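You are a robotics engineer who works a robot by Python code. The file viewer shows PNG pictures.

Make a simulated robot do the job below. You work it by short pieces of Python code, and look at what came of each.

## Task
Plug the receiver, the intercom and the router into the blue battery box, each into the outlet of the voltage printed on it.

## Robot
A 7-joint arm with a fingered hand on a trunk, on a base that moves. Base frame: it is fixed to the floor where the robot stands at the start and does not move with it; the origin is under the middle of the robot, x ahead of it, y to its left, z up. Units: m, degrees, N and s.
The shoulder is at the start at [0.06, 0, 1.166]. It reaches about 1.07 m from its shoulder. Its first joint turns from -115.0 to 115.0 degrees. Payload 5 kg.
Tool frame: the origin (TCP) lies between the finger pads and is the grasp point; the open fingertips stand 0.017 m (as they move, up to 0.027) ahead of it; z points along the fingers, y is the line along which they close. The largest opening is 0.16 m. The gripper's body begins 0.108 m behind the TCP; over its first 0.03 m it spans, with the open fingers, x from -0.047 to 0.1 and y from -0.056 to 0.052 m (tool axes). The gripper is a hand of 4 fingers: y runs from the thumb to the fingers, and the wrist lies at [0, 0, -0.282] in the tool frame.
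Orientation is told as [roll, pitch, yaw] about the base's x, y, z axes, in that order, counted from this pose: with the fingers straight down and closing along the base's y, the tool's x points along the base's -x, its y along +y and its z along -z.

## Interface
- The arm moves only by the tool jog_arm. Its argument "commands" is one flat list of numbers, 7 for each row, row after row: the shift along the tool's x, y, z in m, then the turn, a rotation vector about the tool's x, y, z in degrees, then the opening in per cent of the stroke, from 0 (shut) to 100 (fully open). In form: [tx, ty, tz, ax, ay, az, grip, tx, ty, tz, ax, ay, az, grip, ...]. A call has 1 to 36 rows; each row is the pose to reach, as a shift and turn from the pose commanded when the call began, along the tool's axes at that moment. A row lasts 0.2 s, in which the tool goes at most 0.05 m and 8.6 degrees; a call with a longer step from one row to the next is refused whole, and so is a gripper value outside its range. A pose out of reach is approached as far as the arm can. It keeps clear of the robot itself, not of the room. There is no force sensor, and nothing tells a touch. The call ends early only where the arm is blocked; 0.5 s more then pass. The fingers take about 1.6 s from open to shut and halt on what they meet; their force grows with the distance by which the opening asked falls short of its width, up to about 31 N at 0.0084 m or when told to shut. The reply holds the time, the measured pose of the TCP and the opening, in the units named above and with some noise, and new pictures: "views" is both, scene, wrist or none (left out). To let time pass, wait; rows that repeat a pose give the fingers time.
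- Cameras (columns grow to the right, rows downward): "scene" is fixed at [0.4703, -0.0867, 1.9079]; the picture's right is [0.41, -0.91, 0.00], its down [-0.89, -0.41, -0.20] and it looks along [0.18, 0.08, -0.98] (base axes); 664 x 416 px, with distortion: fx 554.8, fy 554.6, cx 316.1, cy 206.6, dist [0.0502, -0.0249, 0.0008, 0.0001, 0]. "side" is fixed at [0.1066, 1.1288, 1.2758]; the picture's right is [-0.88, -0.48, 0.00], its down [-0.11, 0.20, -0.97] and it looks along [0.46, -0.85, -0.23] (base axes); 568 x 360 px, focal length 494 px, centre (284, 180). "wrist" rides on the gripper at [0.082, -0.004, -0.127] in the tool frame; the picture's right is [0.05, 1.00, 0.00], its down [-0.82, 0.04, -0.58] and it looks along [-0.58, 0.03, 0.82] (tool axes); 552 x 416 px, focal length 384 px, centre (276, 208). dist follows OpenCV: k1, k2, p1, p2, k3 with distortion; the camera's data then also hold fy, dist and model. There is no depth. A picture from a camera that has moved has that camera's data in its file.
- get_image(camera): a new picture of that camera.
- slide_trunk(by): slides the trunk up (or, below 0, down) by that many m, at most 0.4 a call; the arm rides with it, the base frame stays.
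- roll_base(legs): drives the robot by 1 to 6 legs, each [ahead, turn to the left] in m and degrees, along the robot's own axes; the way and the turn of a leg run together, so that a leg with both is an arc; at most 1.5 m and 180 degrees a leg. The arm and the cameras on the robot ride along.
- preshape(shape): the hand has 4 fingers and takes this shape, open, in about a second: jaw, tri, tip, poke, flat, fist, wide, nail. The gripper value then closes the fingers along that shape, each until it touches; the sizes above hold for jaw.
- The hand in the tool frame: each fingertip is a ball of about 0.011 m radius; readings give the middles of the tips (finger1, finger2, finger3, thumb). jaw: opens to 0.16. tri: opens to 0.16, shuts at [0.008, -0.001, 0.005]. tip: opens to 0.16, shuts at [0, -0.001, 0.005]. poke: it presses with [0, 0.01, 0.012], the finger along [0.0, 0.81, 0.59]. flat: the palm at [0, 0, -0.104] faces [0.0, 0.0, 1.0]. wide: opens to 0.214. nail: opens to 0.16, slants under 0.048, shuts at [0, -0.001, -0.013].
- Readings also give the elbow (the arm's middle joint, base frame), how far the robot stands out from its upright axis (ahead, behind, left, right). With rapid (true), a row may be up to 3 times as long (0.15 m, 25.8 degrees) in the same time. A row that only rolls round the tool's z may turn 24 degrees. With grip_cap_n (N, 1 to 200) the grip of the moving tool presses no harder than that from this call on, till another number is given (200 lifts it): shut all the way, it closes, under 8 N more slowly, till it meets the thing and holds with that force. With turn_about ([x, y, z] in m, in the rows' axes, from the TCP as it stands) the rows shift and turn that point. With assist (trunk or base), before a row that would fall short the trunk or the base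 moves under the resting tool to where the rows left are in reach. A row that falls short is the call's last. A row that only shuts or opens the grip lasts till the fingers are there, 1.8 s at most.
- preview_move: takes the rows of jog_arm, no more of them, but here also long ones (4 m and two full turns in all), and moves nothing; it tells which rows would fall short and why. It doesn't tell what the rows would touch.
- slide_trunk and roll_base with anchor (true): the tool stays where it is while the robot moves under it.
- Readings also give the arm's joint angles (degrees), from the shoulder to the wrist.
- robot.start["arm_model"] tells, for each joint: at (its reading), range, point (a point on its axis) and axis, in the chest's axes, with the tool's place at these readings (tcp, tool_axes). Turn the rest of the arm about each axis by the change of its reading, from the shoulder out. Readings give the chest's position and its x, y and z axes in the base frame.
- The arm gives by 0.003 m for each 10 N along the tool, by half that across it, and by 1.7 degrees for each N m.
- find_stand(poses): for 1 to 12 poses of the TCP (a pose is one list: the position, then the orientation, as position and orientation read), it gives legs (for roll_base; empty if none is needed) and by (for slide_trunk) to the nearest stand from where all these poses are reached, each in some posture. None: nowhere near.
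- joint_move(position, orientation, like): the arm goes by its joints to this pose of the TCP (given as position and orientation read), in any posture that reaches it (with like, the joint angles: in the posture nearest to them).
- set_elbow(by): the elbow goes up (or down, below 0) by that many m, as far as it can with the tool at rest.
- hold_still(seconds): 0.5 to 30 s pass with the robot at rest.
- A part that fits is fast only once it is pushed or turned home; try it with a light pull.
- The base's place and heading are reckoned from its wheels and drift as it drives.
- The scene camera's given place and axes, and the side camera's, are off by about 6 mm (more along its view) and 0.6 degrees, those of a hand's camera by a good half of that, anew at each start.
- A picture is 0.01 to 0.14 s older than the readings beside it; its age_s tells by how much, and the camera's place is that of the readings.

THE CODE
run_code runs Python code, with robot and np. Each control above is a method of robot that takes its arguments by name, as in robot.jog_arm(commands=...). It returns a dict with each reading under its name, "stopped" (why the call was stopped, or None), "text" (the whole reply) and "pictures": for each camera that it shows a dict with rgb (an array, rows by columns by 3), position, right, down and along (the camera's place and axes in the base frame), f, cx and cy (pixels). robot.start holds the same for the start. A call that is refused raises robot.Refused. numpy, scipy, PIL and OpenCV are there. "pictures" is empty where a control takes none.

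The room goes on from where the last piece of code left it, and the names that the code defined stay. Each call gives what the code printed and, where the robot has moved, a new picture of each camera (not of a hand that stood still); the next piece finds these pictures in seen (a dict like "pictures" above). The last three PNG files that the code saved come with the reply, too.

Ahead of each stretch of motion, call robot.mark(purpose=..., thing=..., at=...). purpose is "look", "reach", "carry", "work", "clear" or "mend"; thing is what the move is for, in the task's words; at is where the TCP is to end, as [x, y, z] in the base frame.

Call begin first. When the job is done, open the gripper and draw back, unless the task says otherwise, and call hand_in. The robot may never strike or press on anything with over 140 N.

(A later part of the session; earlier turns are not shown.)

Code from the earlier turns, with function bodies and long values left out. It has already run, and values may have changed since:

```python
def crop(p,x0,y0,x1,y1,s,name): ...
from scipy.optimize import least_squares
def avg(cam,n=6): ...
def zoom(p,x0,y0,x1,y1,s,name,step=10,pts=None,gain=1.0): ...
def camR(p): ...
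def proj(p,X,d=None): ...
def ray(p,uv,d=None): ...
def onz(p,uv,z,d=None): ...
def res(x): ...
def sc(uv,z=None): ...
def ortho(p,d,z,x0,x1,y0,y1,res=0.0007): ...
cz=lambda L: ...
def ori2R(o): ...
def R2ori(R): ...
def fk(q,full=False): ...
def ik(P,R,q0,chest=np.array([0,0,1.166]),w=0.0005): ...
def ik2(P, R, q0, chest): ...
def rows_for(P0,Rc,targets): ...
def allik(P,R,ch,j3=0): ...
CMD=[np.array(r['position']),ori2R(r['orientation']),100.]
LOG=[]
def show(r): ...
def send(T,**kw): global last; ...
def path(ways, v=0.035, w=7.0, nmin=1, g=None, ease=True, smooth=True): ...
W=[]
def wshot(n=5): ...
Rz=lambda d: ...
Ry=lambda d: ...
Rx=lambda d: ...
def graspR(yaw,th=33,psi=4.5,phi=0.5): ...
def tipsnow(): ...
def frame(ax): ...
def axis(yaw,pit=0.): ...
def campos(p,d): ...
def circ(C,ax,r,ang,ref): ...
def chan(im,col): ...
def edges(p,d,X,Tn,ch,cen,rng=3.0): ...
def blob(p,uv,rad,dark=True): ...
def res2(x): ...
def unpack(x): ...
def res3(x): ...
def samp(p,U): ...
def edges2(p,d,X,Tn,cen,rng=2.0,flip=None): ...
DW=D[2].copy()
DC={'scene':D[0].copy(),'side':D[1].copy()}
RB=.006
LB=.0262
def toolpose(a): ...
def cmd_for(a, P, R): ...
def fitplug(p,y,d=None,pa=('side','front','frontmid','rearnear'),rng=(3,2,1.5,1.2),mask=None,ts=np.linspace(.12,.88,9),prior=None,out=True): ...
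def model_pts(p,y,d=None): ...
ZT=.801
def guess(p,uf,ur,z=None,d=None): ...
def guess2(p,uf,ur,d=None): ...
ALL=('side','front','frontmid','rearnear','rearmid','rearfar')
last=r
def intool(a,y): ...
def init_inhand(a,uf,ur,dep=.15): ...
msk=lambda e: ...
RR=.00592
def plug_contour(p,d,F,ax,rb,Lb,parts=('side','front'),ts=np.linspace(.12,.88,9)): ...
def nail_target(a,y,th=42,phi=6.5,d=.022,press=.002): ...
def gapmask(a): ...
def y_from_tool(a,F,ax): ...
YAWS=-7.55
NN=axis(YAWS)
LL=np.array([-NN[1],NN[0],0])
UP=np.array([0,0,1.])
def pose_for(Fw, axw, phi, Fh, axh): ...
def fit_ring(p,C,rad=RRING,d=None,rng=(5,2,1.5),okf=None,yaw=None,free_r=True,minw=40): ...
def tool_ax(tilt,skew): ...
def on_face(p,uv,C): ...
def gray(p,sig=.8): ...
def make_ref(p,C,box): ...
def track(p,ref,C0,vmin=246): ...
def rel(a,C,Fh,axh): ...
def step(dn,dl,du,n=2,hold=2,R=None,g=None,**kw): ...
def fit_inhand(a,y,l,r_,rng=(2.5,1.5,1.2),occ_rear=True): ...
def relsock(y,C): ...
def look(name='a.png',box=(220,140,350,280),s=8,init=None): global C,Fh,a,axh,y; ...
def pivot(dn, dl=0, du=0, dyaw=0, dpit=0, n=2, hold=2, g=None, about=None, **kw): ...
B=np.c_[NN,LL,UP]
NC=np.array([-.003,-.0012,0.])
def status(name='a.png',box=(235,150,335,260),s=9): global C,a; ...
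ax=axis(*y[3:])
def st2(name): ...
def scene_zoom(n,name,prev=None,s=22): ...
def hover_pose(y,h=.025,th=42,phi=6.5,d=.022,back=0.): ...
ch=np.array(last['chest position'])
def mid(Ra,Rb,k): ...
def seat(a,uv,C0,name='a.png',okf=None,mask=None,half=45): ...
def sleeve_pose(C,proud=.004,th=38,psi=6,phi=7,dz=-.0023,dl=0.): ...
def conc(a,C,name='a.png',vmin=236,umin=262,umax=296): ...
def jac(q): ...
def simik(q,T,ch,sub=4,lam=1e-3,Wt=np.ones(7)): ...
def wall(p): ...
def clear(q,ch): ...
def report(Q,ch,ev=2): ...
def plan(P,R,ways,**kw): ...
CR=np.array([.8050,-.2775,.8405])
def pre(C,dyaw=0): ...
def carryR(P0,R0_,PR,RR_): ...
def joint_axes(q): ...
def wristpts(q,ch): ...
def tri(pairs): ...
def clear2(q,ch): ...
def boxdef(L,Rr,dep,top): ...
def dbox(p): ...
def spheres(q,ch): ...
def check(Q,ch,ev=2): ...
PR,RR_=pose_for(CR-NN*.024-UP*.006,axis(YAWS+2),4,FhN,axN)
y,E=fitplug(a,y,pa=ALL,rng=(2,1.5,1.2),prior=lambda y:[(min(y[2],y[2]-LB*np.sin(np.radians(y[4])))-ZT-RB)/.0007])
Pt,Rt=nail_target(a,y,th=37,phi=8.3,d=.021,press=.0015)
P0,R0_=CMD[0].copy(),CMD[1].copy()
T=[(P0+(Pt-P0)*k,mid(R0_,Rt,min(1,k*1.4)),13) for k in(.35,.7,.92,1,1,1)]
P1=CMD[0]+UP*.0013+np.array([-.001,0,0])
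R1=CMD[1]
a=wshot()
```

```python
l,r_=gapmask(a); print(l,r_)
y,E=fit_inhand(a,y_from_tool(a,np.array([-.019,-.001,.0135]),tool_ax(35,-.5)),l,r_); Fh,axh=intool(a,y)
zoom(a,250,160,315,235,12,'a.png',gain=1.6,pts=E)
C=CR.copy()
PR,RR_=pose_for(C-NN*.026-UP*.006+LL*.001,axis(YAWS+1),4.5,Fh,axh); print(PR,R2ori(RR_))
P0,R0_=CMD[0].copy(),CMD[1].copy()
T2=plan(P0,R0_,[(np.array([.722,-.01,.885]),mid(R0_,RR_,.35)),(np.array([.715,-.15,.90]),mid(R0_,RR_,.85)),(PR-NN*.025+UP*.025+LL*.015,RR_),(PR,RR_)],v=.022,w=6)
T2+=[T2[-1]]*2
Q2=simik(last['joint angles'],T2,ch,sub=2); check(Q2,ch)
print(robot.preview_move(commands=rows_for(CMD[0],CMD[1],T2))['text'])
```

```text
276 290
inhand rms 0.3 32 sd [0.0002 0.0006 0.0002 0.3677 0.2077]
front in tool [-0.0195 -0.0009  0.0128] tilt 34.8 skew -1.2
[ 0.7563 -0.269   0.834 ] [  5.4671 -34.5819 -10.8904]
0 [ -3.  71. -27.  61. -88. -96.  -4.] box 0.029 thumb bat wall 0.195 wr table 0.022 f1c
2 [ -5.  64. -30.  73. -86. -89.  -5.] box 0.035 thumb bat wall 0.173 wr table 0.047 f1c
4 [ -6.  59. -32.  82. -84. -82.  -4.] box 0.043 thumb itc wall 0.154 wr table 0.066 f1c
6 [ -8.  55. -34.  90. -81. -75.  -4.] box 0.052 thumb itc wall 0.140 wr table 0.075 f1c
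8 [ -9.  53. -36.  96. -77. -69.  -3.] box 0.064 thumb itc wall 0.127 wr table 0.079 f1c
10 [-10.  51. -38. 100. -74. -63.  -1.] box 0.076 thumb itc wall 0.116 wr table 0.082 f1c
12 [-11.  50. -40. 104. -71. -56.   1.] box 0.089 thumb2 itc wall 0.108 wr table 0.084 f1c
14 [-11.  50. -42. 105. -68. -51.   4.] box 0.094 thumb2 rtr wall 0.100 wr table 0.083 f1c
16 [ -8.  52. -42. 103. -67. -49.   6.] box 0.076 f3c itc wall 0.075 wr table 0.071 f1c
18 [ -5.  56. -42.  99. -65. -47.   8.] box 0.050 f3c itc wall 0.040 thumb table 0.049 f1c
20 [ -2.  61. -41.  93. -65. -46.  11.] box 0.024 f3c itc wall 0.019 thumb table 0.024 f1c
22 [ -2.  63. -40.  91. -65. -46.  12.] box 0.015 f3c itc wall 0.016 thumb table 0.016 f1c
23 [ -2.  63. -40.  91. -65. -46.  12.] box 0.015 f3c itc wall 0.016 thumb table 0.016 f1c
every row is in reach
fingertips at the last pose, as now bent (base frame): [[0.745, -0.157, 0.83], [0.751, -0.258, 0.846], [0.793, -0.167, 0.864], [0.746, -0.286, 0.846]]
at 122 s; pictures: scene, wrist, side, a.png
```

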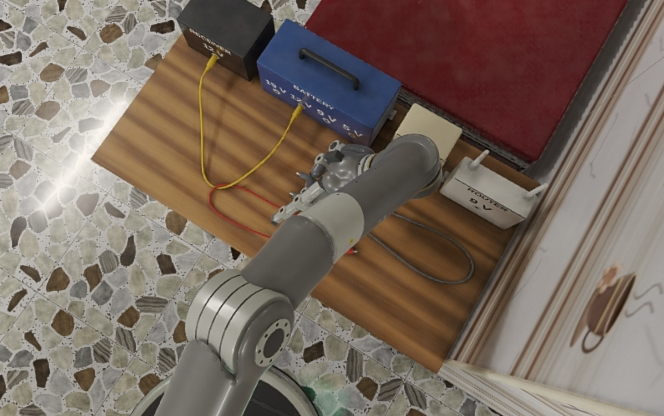

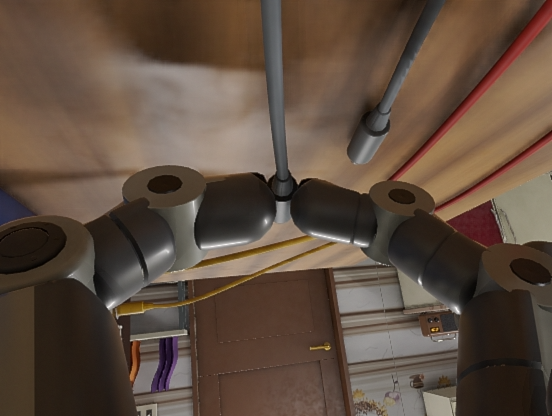

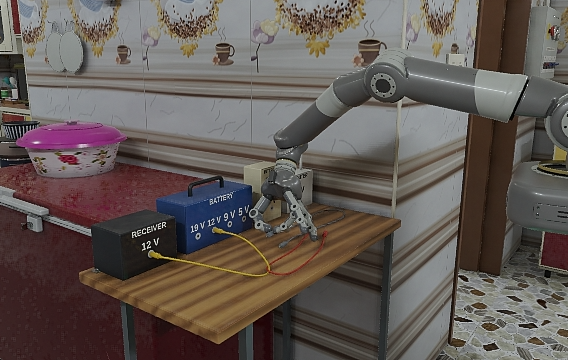

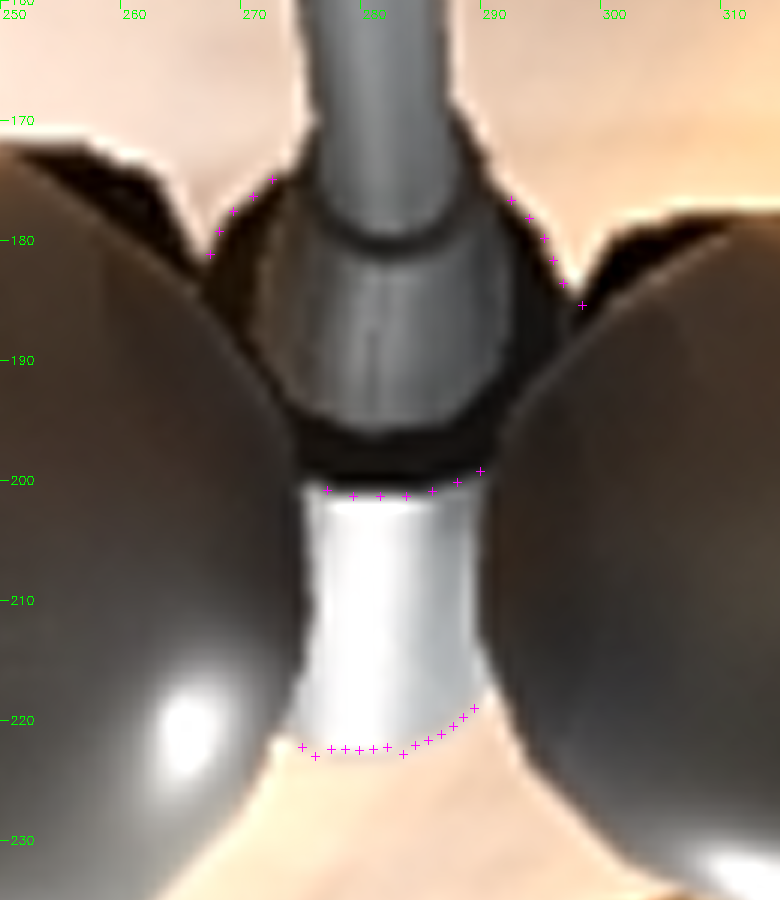

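```python
send(T2,grip_cap_n=7)
a=wshot(); zoom(a,220,160,340,280,8,'a.png',gain=1.4,pts=proj(a,np.array([C]),DW))
c,_=avg('scene',6); zoom(c,280,150,560,400,4,'b.png',step=20,gain=1.3);
```

```text
t 126.7 pos [0.7561, -0.2683, 0.8345] ori [5.3, -34.7, -11.0] w 0.0023 stopped None
 tips [[0.0302, 0.1093, -0.0024], [0.0002, 0.0117, -0.0108], [-0.0299, 0.1093, -0.0029], [0.0002, -0.0157, -0.0141]]
 q [-1.8, 62.8, -40.4, 90.7, -64.8, -45.5, 11.8] elbow [0.419, -0.013, 1.3184] chest [0.0001, -0.0, 1.1657]
at 127 s; pictures: scene, wrist, side, a.png, b.png
```

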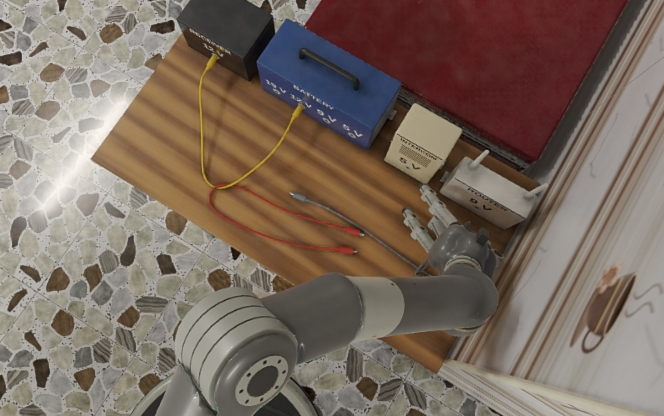

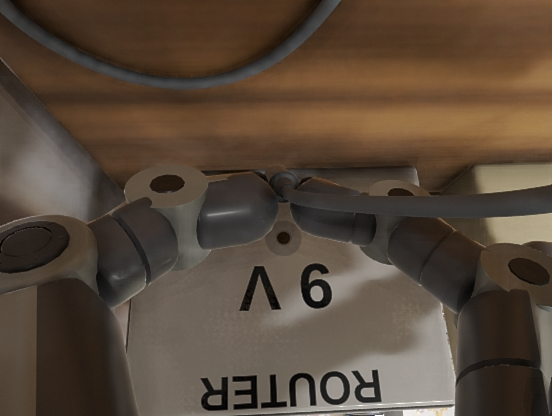

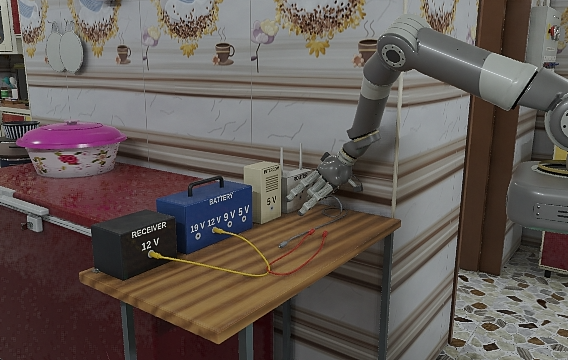

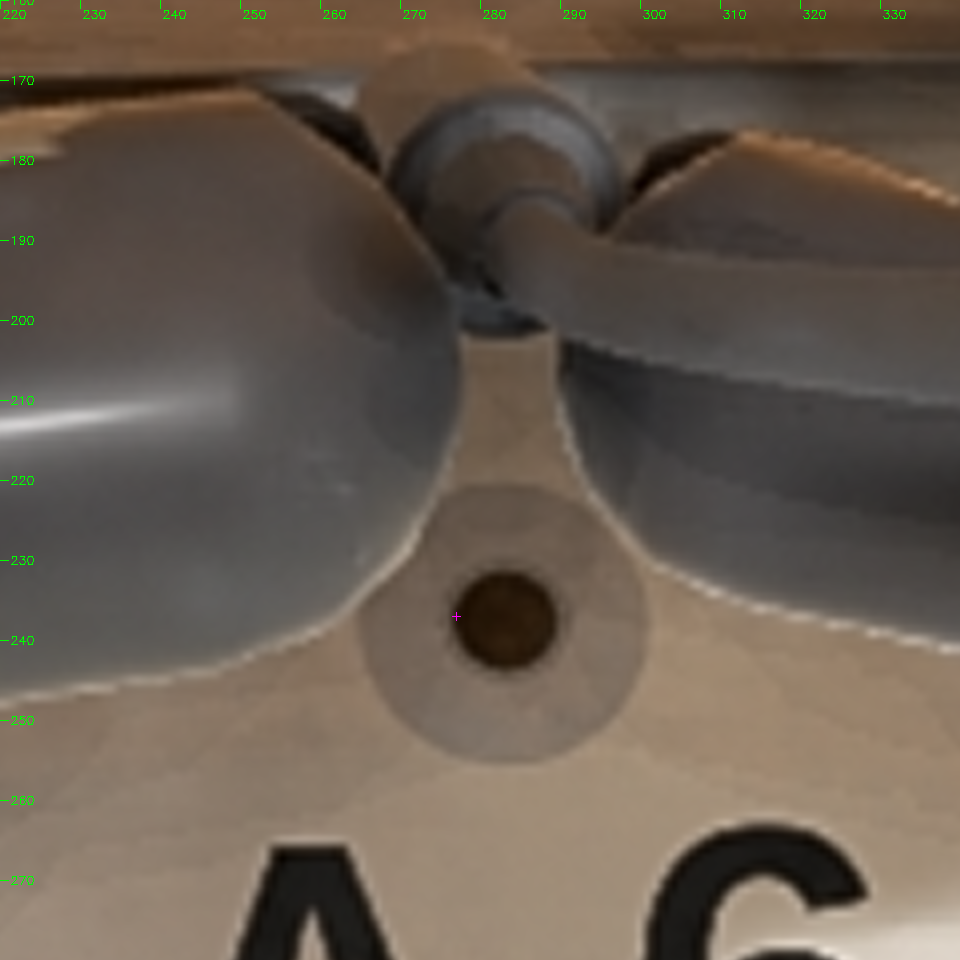

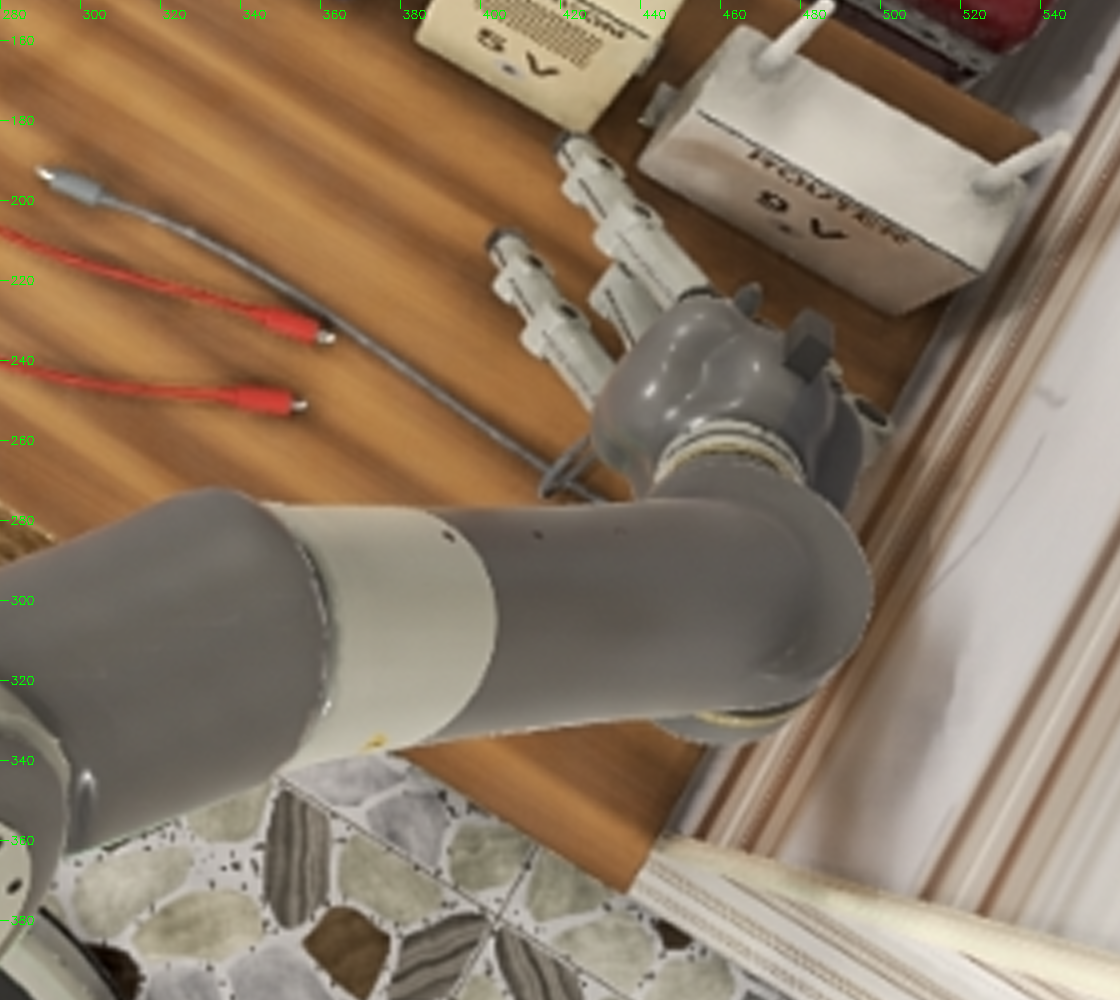

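```python
print(RR)
a=wshot(12)
zoom(a,250,155,315,215,15,'a.png',gain=2.0,step=5)
s_,_=avg('side',8); zoom(s_,280,150,380,240,10,'b.png',step=10,gain=1.5);
```

```text
0.00592
at 127 s; pictures: a.png, b.png
```

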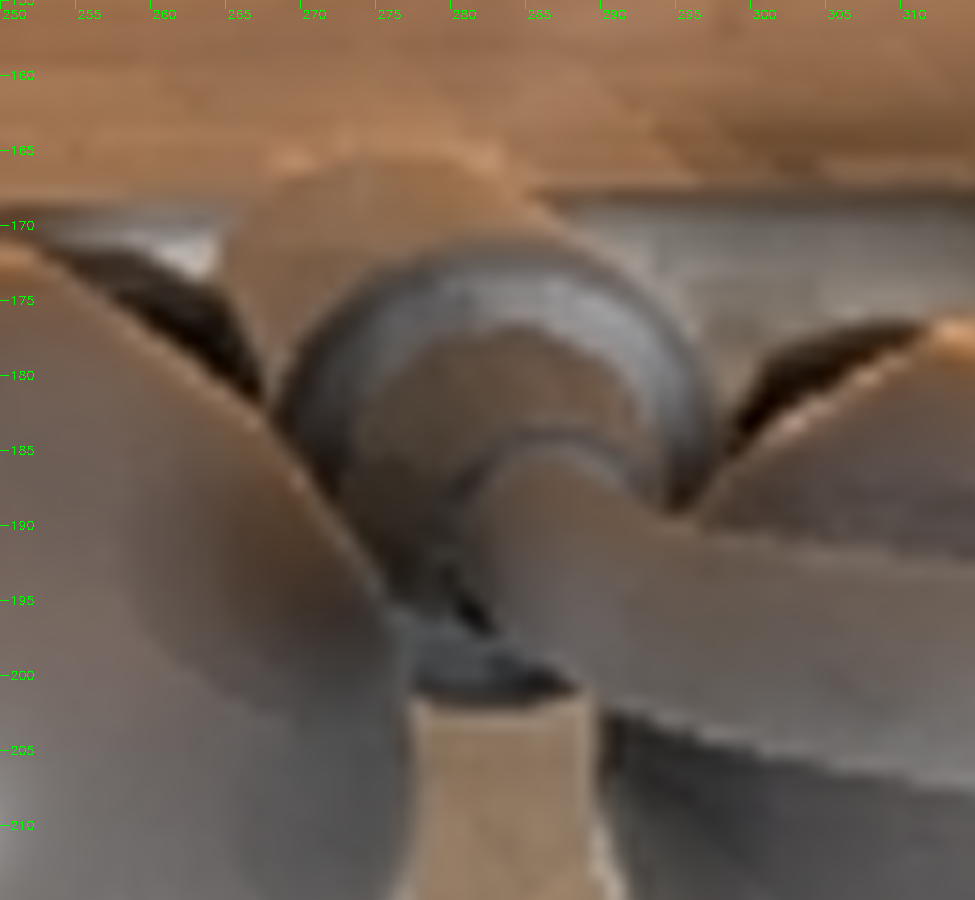

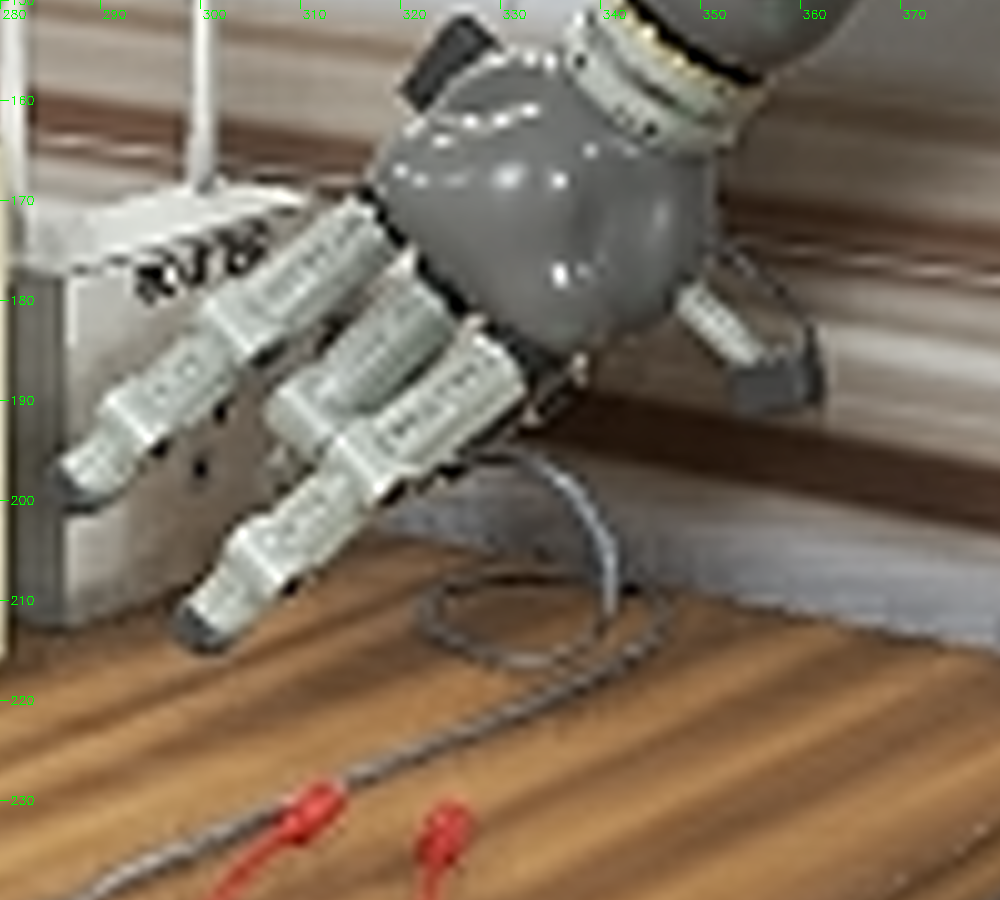

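```python
def fit_any(a,y,okF,okR,rng=(1.5,1.2),prior=None):
    AN=np.radians(np.arange(0,360,7.5))
    def con(y):
        F,ax=y[:3],axis(*y[3:]); X=[];Tn=[]
        for C_ in(F,F-ax*LB):
            x=circ(C_,ax,RR,AN,UP); X.append(x); Tn.append(circ(C_,ax,RR,AN+.01,UP)-x)
        return X,Tn
    y=np.array(y,float)
    for rg in rng:
        X,Tn=con(y); Es=[];ns=[];ws=[]
        for k,(ok,cen) in enumerate(((okF,y[:3]),(okR,y[:3]-axis(*y[3:])*LB))):
            E,n,w=edges2(a,DW,X[k],Tn[k],cen,rg); Es.append(E); ns.append(n); ws.append(np.clip(w/8,0,1)*ok(proj(a,X[k],DW)))
        E,n,ww=np.vstack(Es),np.vstack(ns),np.concatenate(ws)
        f=lambda y:np.r_[((proj(a,np.vstack(con(y)[0]),DW)-E)*n).sum(1)/.3*ww,[] if prior is None else prior(y)]
        q=least_squares(f,y,x_scale=[.001]*3+[1,1],loss='soft_l1'); y=q.x
    print('rms',round(np.sqrt((q.fun**2).sum()/(ww>0).sum())*.3,2),(ww>0).sum(),'sd',np.sqrt(np.diag(np.linalg.pinv(q.jac.T@q.jac))))
    return y,E[ww>0]
y=init_inhand(a,(277.5,178.2),(283,186.7),dep=.149); print(y)
okF=lambda U:(U[:,1]<174)&(U[:,0]<281)
okR=lambda U:((U[:,1]<182)|((U[:,0]>277.5)&(U[:,0]<288)&(U[:,1]>198)))
y,E=fit_any(a,y,okF,okR); Fh,axh=intool(a,y)
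C1,rr,u,E1=fit_ring(a,on_face(a,(283.1,237.4),C),rad=.0031,rng=(1.5,1.2),minw=10); print(C1,rr,u,len(E1))
C2,rr2,u2,E2=fit_ring(a,C1,rng=(2,1.2),minw=6,okf=lambda E:E[:,1]>236); print(C2,rr2,u2,len(E2))
C=C1; REF=make_ref(a,C,(232,256,346,312)); relsock(y,C); rel(a,C,Fh,axh)
zoom(a,250,155,315,260,10,'a.png',gain=2.0,step=5,pts=np.vstack([E,E1,E2]))
Pa,Ra=toolpose(a); print('rear in tool',Fh-axh*LB, 'nails',((Pa+Ra@NC-C)@B*1e3).round(1))
```

```text
[  0.7791  -0.2738   0.8201  -9.3906 -31.4239]
rms 0.44 38 sd [0.0008 0.0001 0.0004 0.2971 0.1932]
front in tool [-0.0109 -0.0032  0.0254] tilt 66.7 skew 4.4
[ 0.8054 -0.2745  0.8409] 0.0031775831411393306 [283.136  237.5027] 45
[ 0.8054 -0.2745  0.841 ] 0.009086453184620032 [282.9818 237.7202] 24
plug front [-25.9  -3.6 -20.9] pin ball [-20.4  -3.9 -24.3] rear [-48.   -2.5  -7. ] yaw,pitch -2.9 -32.1
front [-25.9  -3.6 -20.9] pin ball [-20.35  -3.86 -24.35] yaw,pitch [ -2.5 -32.1] finger3 [-26. 106.  22.]
rear in tool [-0.0006 -0.0012  0.0014] nails [-46.9  -2.7  -4.4]
at 127 s; pictures: a.png
```

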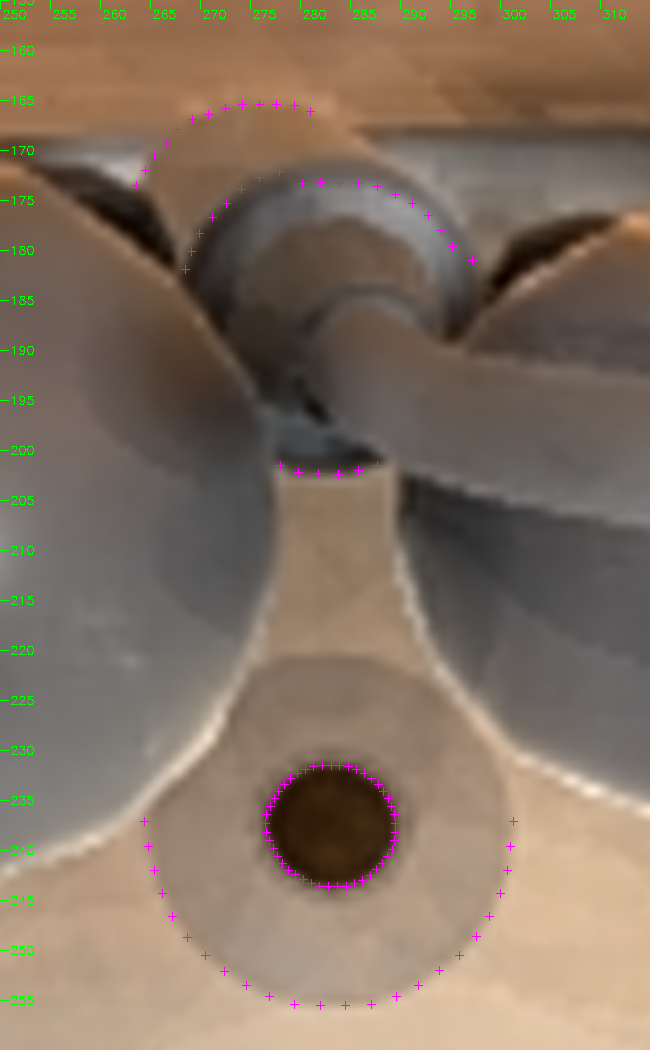

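```python
def fit_pts(a,y,UF,UR,prior=None):
    AN=np.radians(np.arange(0,360,1.))
    def f(y):
        F,ax=y[:3],axis(*y[3:]); out=[]
        for C_,U in((F,UF),(F-ax*LB,UR)):
            u=proj(a,circ(C_,ax,RR,AN,UP),DW); c0=proj(a,C_,DW)[0]
            an=np.arctan2(*(u-c0).T[::-1]); rr=np.linalg.norm(u-c0,axis=1); U=np.array(U,float)
            out+=list((np.linalg.norm(U-c0,axis=1)-np.interp(np.arctan2(*(U-c0).T[::-1]),an,rr,period=2*np.pi))/.3)
        return np.r_[out,[] if prior is None else prior(y)]
    q=least_squares(f,y,x_scale=[.001]*3+[1,1]); print(q.fun.round(1)); return q.x
UF=E[:9][E[:9,1]<175]; UF=[e for e in E if (e[1]<167) or (e[0]<267.5 and e[1]<175)]
UR=[(283,171.2),(276,172.8),(271,177.5),(268.6,182),(290,172.8),(295,177.5),(297.6,184),(282.5,202.4),(279,201.9),(286,201.9)]
y=fit_pts(a,init_inhand(a,(277.5,178.2),(283,186.7),dep=.149),UF,UR); Fh,axh=intool(a,y); print('rear in tool',Fh-axh*LB); relsock(y,C)
t=(Fh-NC)@axh; print('nail point behind front',t,'off axis',Fh-axh*t-NC)
for th in(35,42,48,52):
    R=graspR(YAWS,th,0,4.5); print(th,'plug pitch',np.degrees(np.arcsin((R@axh)[2])).round(1),'yaw',np.degrees(np.arcsin((R@axh)@LL)).round(1),
      'ball->finger3',((R@(np.array([-.03,.108,-.002])-Fh-axh*.0067))@B*1e3).round(0),'camera low',((R@(np.array([.1,0,-.108])-Fh-axh*.0067))@B*1e3).round(0))
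```

```text
[ 0.2 -0.1  0.2 -0.5  0.8 -0.2 -0.2  0.1 -0.6 -0.3  0.7  0.3  0.8  1.  -0.8 -1.2  0.9 -0.6 -1.3  0.6  0.3  0.2]
front in tool [-0.0096 -0.0032  0.023 ] tilt 65.8 skew 4.9
rear in tool [ 0.0011 -0.001  -0.0008]
plug front [-28.3  -3.7 -19.7] pin ball [-22.8  -4.  -23. ] rear [-50.7  -2.3  -6.1] yaw,pitch -3.5 -31.2
nail point behind front 0.023789490508597397 off axis [0.0031 0.     0.0014]
35 plug pitch -31.0 yaw -2.6 ball->finger3 [ -3. 109.  44.] camera low [-171.    0.   48.]
42 plug pitch -24.1 yaw -3.1 ball->finger3 [ -8. 109.  44.] camera low [-175.    2.   27.]
48 plug pitch -18.1 yaw -3.5 ball->finger3 [-11. 109.  43.] camera low [-177.    3.    9.]
52 plug pitch -14.1 yaw -3.8 ball->finger3 [-14. 109.  42.] camera low [-177.    4.   -4.]
at 127 s; pictures: none, as the robot has not moved
```

```python
def ball(): return Fh+axh*.0067
Rw=graspR(YAWS,46,3.2,4.5); Pw=C-NN*.0075-Rw@ball()
Pg,Rg=cmd_for(a,Pw,Rw); print(((Pg-CMD[0])@B*1e3).round(1),R2ori(Rg))
T=path([(Pg,Rg)],v=.008,w=3); T+=[T[-1]]*2
check(simik(last['joint angles'],T,ch,sub=2),ch,3)
robot.mark(purpose='work',thing="grey plug into the router's 9 V socket",at=[float(v) for v in Pg+NN*.014-UP*.01])
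send(T)
a=wshot(10); C,e,n=track(a,REF,C); print('track',C,e,n); rel(a,C,Fh,axh)
yp=y_from_tool(a,Fh,axh); X=np.vstack([circ(yp[:3]-axis(*yp[3:])*k,axis(*yp[3:]),RR,np.radians(np.arange(0,360,30)),UP) for k in(0,LB)])
zoom(a,250,155,315,220,15,'a.png',gain=2.0,step=5,pts=np.vstack([proj(a,X,DW),proj(a,C,DW)]));
```

```text
[12.1  2.6 17.5] [  6.6913 -45.9843  -9.0084]
0 [ -1.  63. -40.  91. -62. -46.   9.] box 0.015 f3c itc wall 0.016 thumb table 0.018 f1c
3 [  0.  62. -38.  95. -46. -51.  -7.] box 0.014 f3c itc wall 0.017 thumb table 0.027 f1c
6 [  0.  62. -38.  95. -43. -52.  -9.] box 0.014 f3c itc wall 0.017 thumb table 0.029 f1c
t 128.4 pos [0.769, -0.2685, 0.8524] ori [6.8, -46.2, -9.1] w 0.0023 stopped None
 tips [[0.03, 0.109, -0.004], [0.0002, 0.0117, -0.0108], [-0.0299, 0.1093, -0.0029], [0.0002, -0.0157, -0.0141]]
 q [0.7, 61.6, -37.3, 95.3, -43.6, -51.5, -9.2] elbow [0.4139, -0.0293, 1.3223] chest [0.0001, 0.0002, 1.1657]
track [ 0.8057 -0.2744  0.8402] 21.600603619483486 570
front [-15.   -0.5   3.8] pin ball [-8.91 -0.54  1.59] yaw,pitch [ -0.1 -19.9] finger3 [-26. 108.  46.]
at 128 s; pictures: scene, wrist, side, a.png
```

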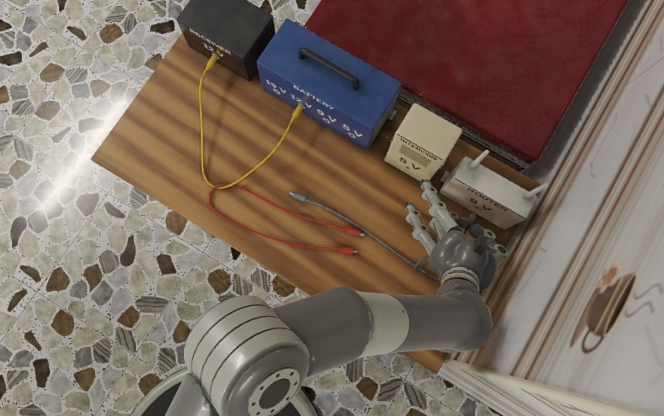

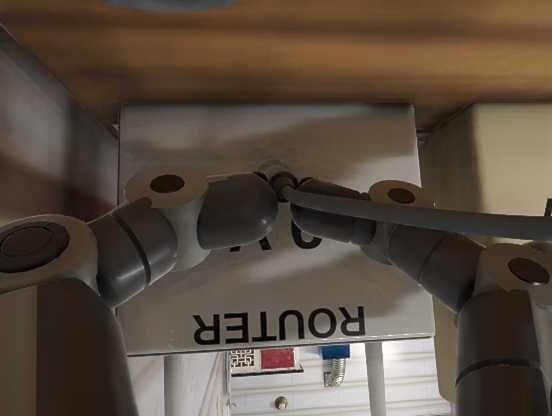

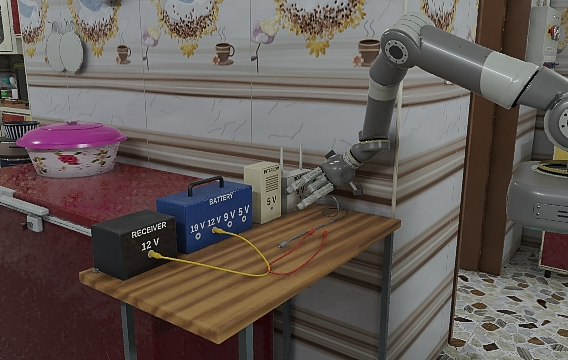

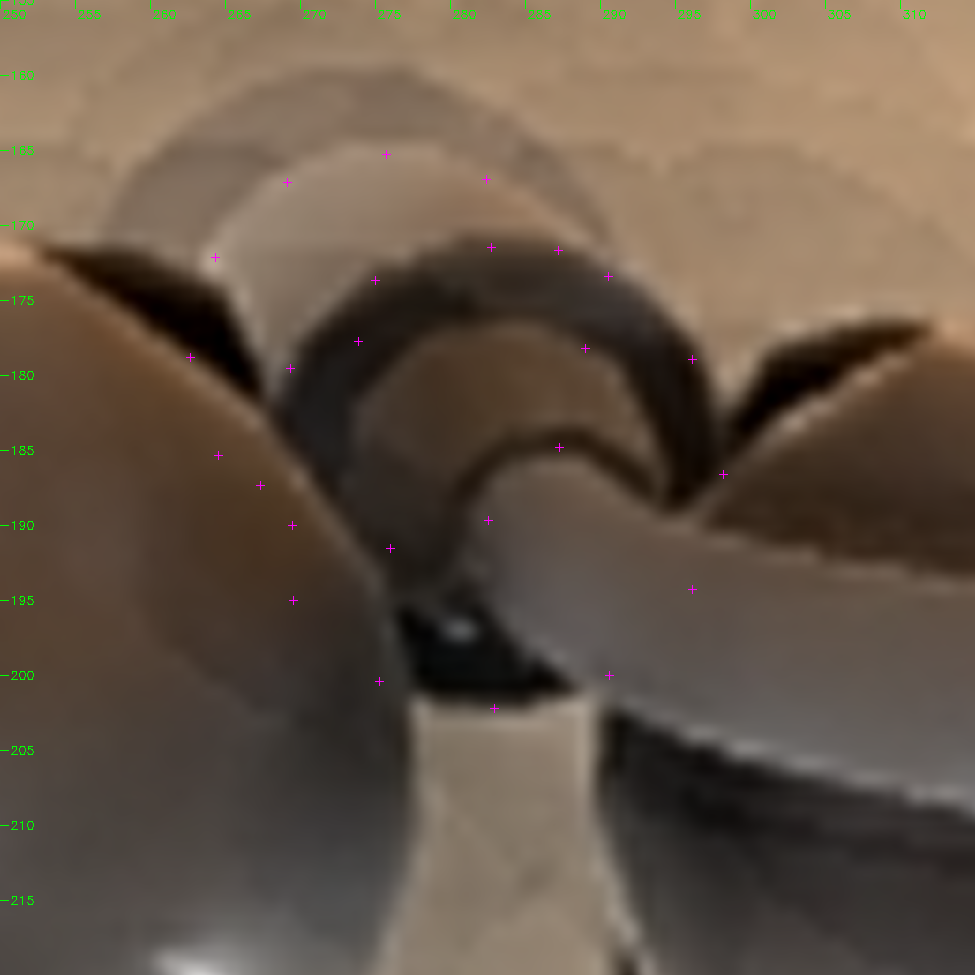

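```python
aref=W[-2]; REF2=make_ref(aref,C1,(205,360,365,412))
Ct,e,n=track(a,REF2,C,vmin=290); print('track',Ct,e,n); rel(a,Ct,Fh,axh)
Cr,rr,u,E=fit_ring(a,on_face(a,(274,178),Ct),rng=(2,1.2),minw=6,okf=lambda E:(E[:,1]<171.3),free_r=False,rad=.00915); print(Cr,u,len(E)); rel(a,Cr,Fh,axh)
UF=[(276,164.6),(269,166.6),(264.2,171.5),(282,166.2),(266,169)]
UR=[(283,170.9),(276,172.6),(271,177),(268,182),(290,172.6),(295,177.3),(297.8,184),(282.5,202.4),(279,201.9),(286,201.9)]
y=fit_pts(a,y_from_tool(a,Fh,axh),UF,UR); Fh2,axh2=intool(a,y); relsock(y,Cr)
zoom(a,250,150,315,215,15,'a.png',gain=2.0,step=5,pts=np.vstack([E,UF,UR,proj(a,y[:3]+axis(*y[3:])*.0067,DW),proj(a,Cr,DW)]));
s_,_=avg('side',8); zoom(s_,280,160,360,230,12,'b.png',step=10,gain=1.5);
```

```text
track [ 0.8045 -0.2743  0.8405] 14.309282018732093 7882
front [-13.8  -0.5   3.6] pin ball [-7.72 -0.51  1.35] yaw,pitch [ -0.1 -19.9] finger3 [-25. 108.  45.]
[ 0.8045 -0.2743  0.8406] [273.8657 177.995 ] 17
front [-13.8  -0.4   3.4] pin ball [-7.72 -0.43  1.18] yaw,pitch [ -0.1 -19.9] finger3 [-25. 109.  45.]
[ 0.2 -0.1 -0.1 -0.1  0.   0.8  0.5 -0.9 -0.4  0.7 -0.7 -0.8  0.5  0.   0.2]
front in tool [-0.0086 -0.0033  0.0217] tilt 66.1 skew 4.9
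plug front [-15.4  -0.6   3.5] pin ball [-9.3 -0.6  1.3] rear [-40.   -0.6  12.6] yaw,pitch -0.0 -20.2
at 128 s; pictures: a.png, b.png
```

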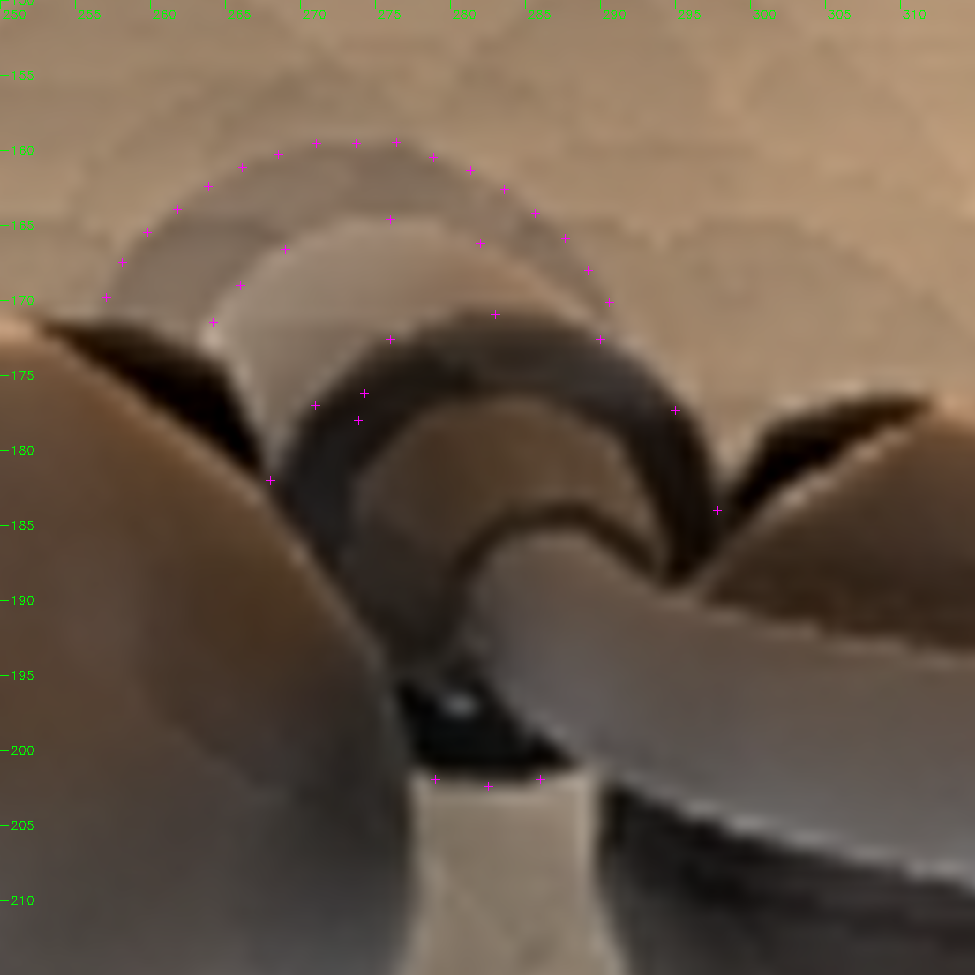

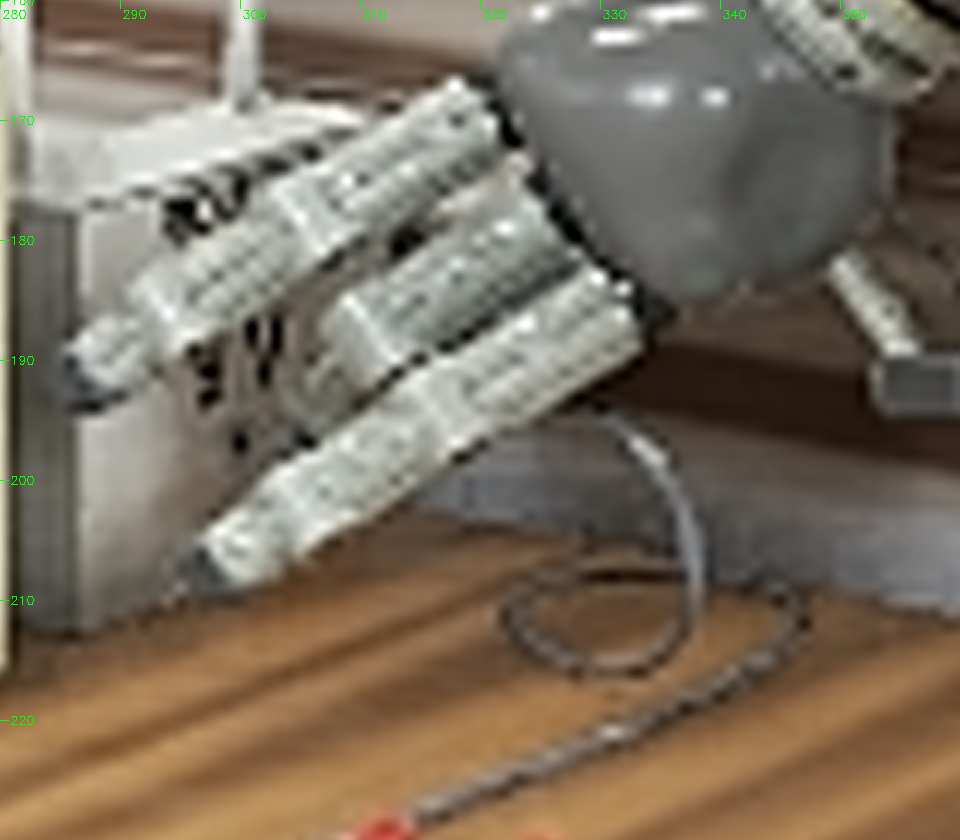

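```python
Fh=(Fh+Fh2)/2; axh=axh2; C=Cr
P0=CMD[0].copy(); R1=CMD[1]; d=(LL*.5-UP*1.25)*1e-3
send([(P0+d+NN*k*1e-3,R1,0) for k in(2.5,6,8.5,8.8,8.8)])
def look2(name='a.png'):
    global a,C
    a=wshot(10); C,e,n=track(a,REF2,C,vmin=285); print('track',C,round(e,1),n); rel(a,C,Fh,axh)
    Pa,Ra=toolpose(a); print('nails',((Pa+Ra@NC-C)@B*1e3).round(1),'lag',((CMD[0]-Pa)@B*1e3).round(1))
    yp=y_from_tool(a,Fh,axh); X=np.vstack([circ(yp[:3]-axis(*yp[3:])*k,axis(*yp[3:]),RR,np.radians(np.arange(0,360,30)),UP) for k in(0,LB)])
    zoom(a,250,155,315,230,13,name,gain=2.0,step=5,pts=np.vstack([proj(a,X,DW),proj(a,C,DW)]))
look2()
```

```text
t 129.4 pos [0.777, -0.2688, 0.8525] ori [6.8, -46.0, -9.1] w 0.0023 stopped None
 tips [[0.03, 0.109, -0.004], [0.0002, 0.0117, -0.0108], [-0.0299, 0.1093, -0.0029], [0.0002, -0.0157, -0.0141]]
 q [1.0, 62.4, -37.0, 93.4, -44.5, -50.8, -8.1] elbow [0.4162, -0.0312, 1.3176] chest [0.0001, 0.0001, 1.1657]
track [ 0.8064 -0.2749  0.841 ] 15.8 7731
front [-5.6 -0.1  1.5] pin ball [ 0.47 -0.07 -0.77] yaw,pitch [ -0.  -20.2] finger3 [-16. 109.  43.]
nails [-26.1  -0.1  12.7] lag [-1.3  1.3 -1.3]
at 129 s; pictures: scene, wrist, side, a.png
```

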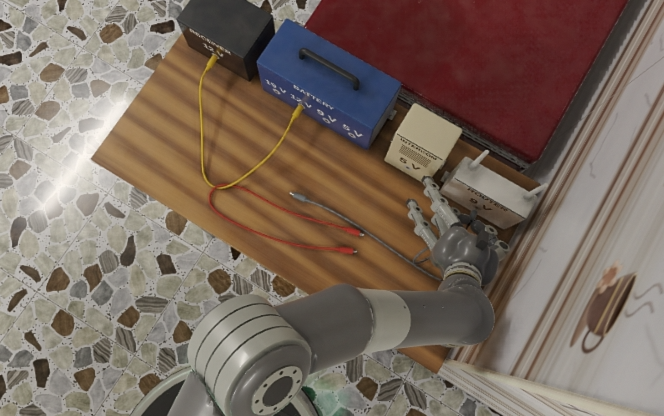

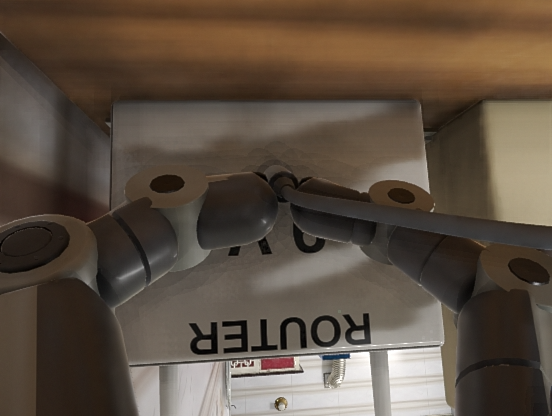

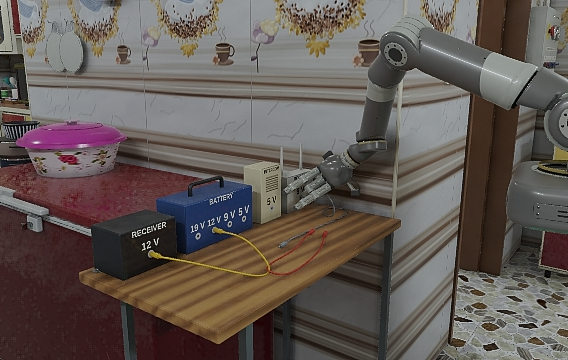

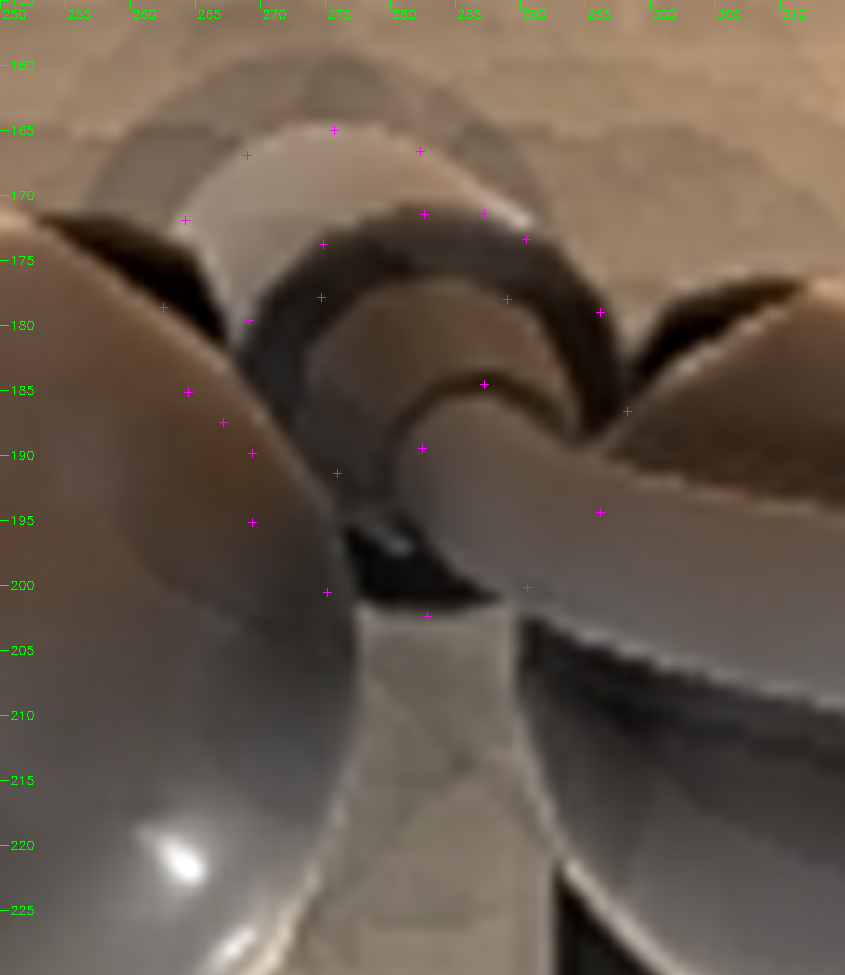

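```python
P0=CMD[0].copy(); R1=CMD[1]
send([(P0+(NN*n_+UP*u_)*1e-3,R1,0) for n_,u_ in((.8,-.8),(.8,-3),(.8,-5.2),(.8,-5.2),(.8,-5.2))])
look2()
```

```text
t 130.5 pos [0.7775, -0.2693, 0.8463] ori [6.8, -46.0, -9.2] w 0.0023 stopped None
 tips [[0.03, 0.109, -0.004], [0.0002, 0.0117, -0.0108], [-0.0299, 0.1093, -0.0029], [0.0002, -0.0157, -0.0141]]
 q [1.2, 63.0, -36.8, 93.0, -44.0, -50.8, -8.4] elbow [0.4194, -0.0318, 1.3178] chest [0.0001, -0.0, 1.1657]
track [ 0.805  -0.2741  0.8411] 14.1 7798
front [-5.2 -0.5 -3.3] pin ball [ 0.94 -0.55 -5.5 ] yaw,pitch [ -0.  -20.2] finger3 [-15. 108.  39.]
nails [-25.6  -0.6   8. ] lag [ 0.6  1.1 -1.9]
at 131 s; pictures: scene, wrist, side, a.png
```

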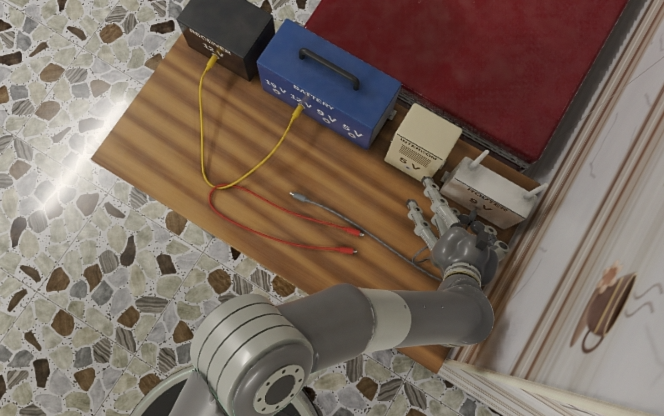

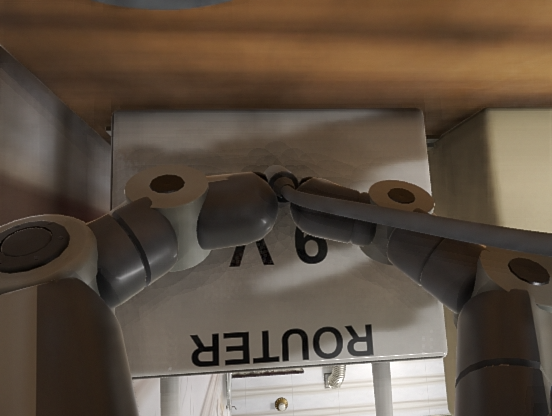

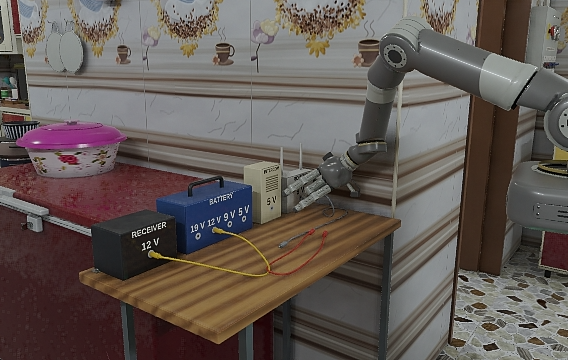

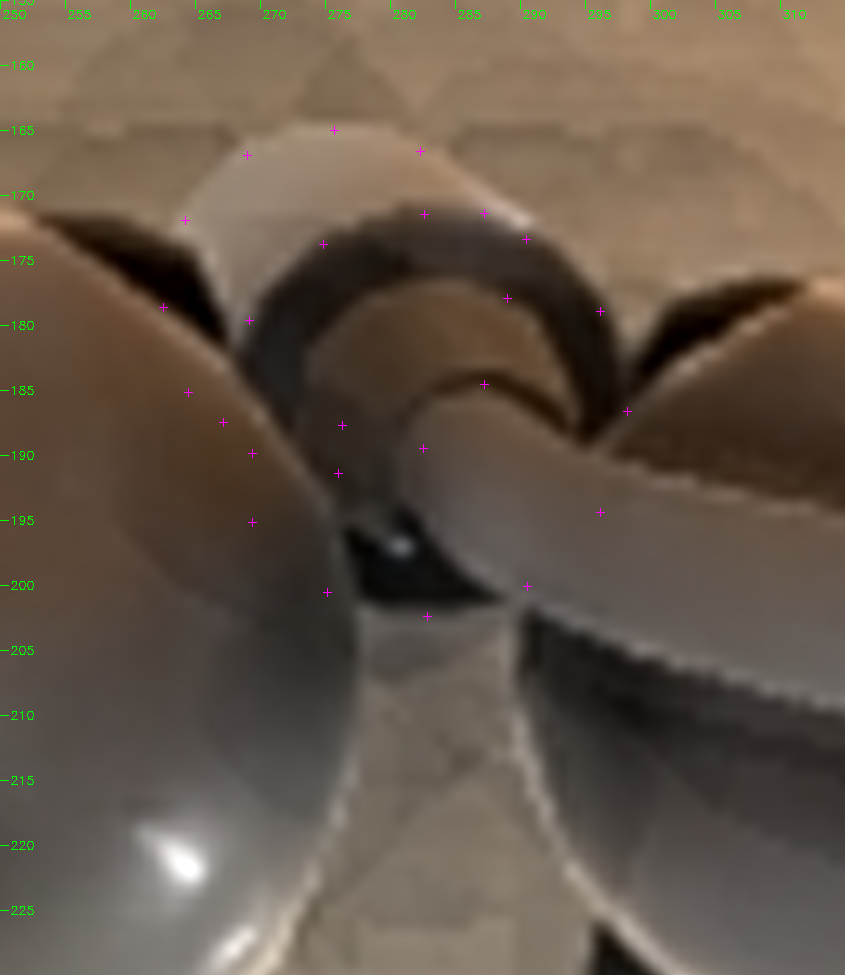

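```python
def bottom_h(p,Cc,us,v0,name=None,rng=5):
    G=np.asarray(p['rgb'],float).mean(2); out=[]
    for dl in us:
        pr=np.array([samp(p,proj(p,np.array([Cc+LL*(dl+k*.001)-UP*h for k in range(-4,5)]),DW)).mean(0) for h in np.arange(.033,.046,.0002)])
        out.append(pr)
    return np.mean(out,0)
import matplotlib; matplotlib.use('Agg'); import matplotlib.pyplot as plt
fig,ax=plt.subplots(1,2,figsize=(14,6)); hh=np.arange(.033,.046,.0002)*1e3
ax[0].plot(hh,bottom_h(a,C,[-.03,.03],0)); ax[0].set_title('router')
i12=[i for i,w in enumerate(W) if abs(w['tcp'][2]-.8603)<.0006 and abs(w['tcp'][0]-.8216)<.001][0]
ax[1].plot(hh,bottom_h(W[i12],np.array([0.8597,0.1276,0.8394]),[-.04,.04],0)); ax[1].set_title('battery')
for x in ax: x.grid(); 
plt.savefig('b.png')
c,_=avg('scene',8); zoom(c,440,185,520,260,12,'a.png',step=10,gain=1.5,pts=proj(c,np.array([C,y_from_tool(a,Fh,axh)[:3]]),DC['scene']));
```

```text
Traceback (most recent call last):
  File "code107", line 7, in <module>
    import matplotlib; matplotlib.use('Agg'); import matplotlib.pyplot as plt
    ^^^^^^^^^^^^^^^^^
ModuleNotFoundError: No module named 'matplotlib'
at 131 s; pictures: none, as the robot has not moved
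```

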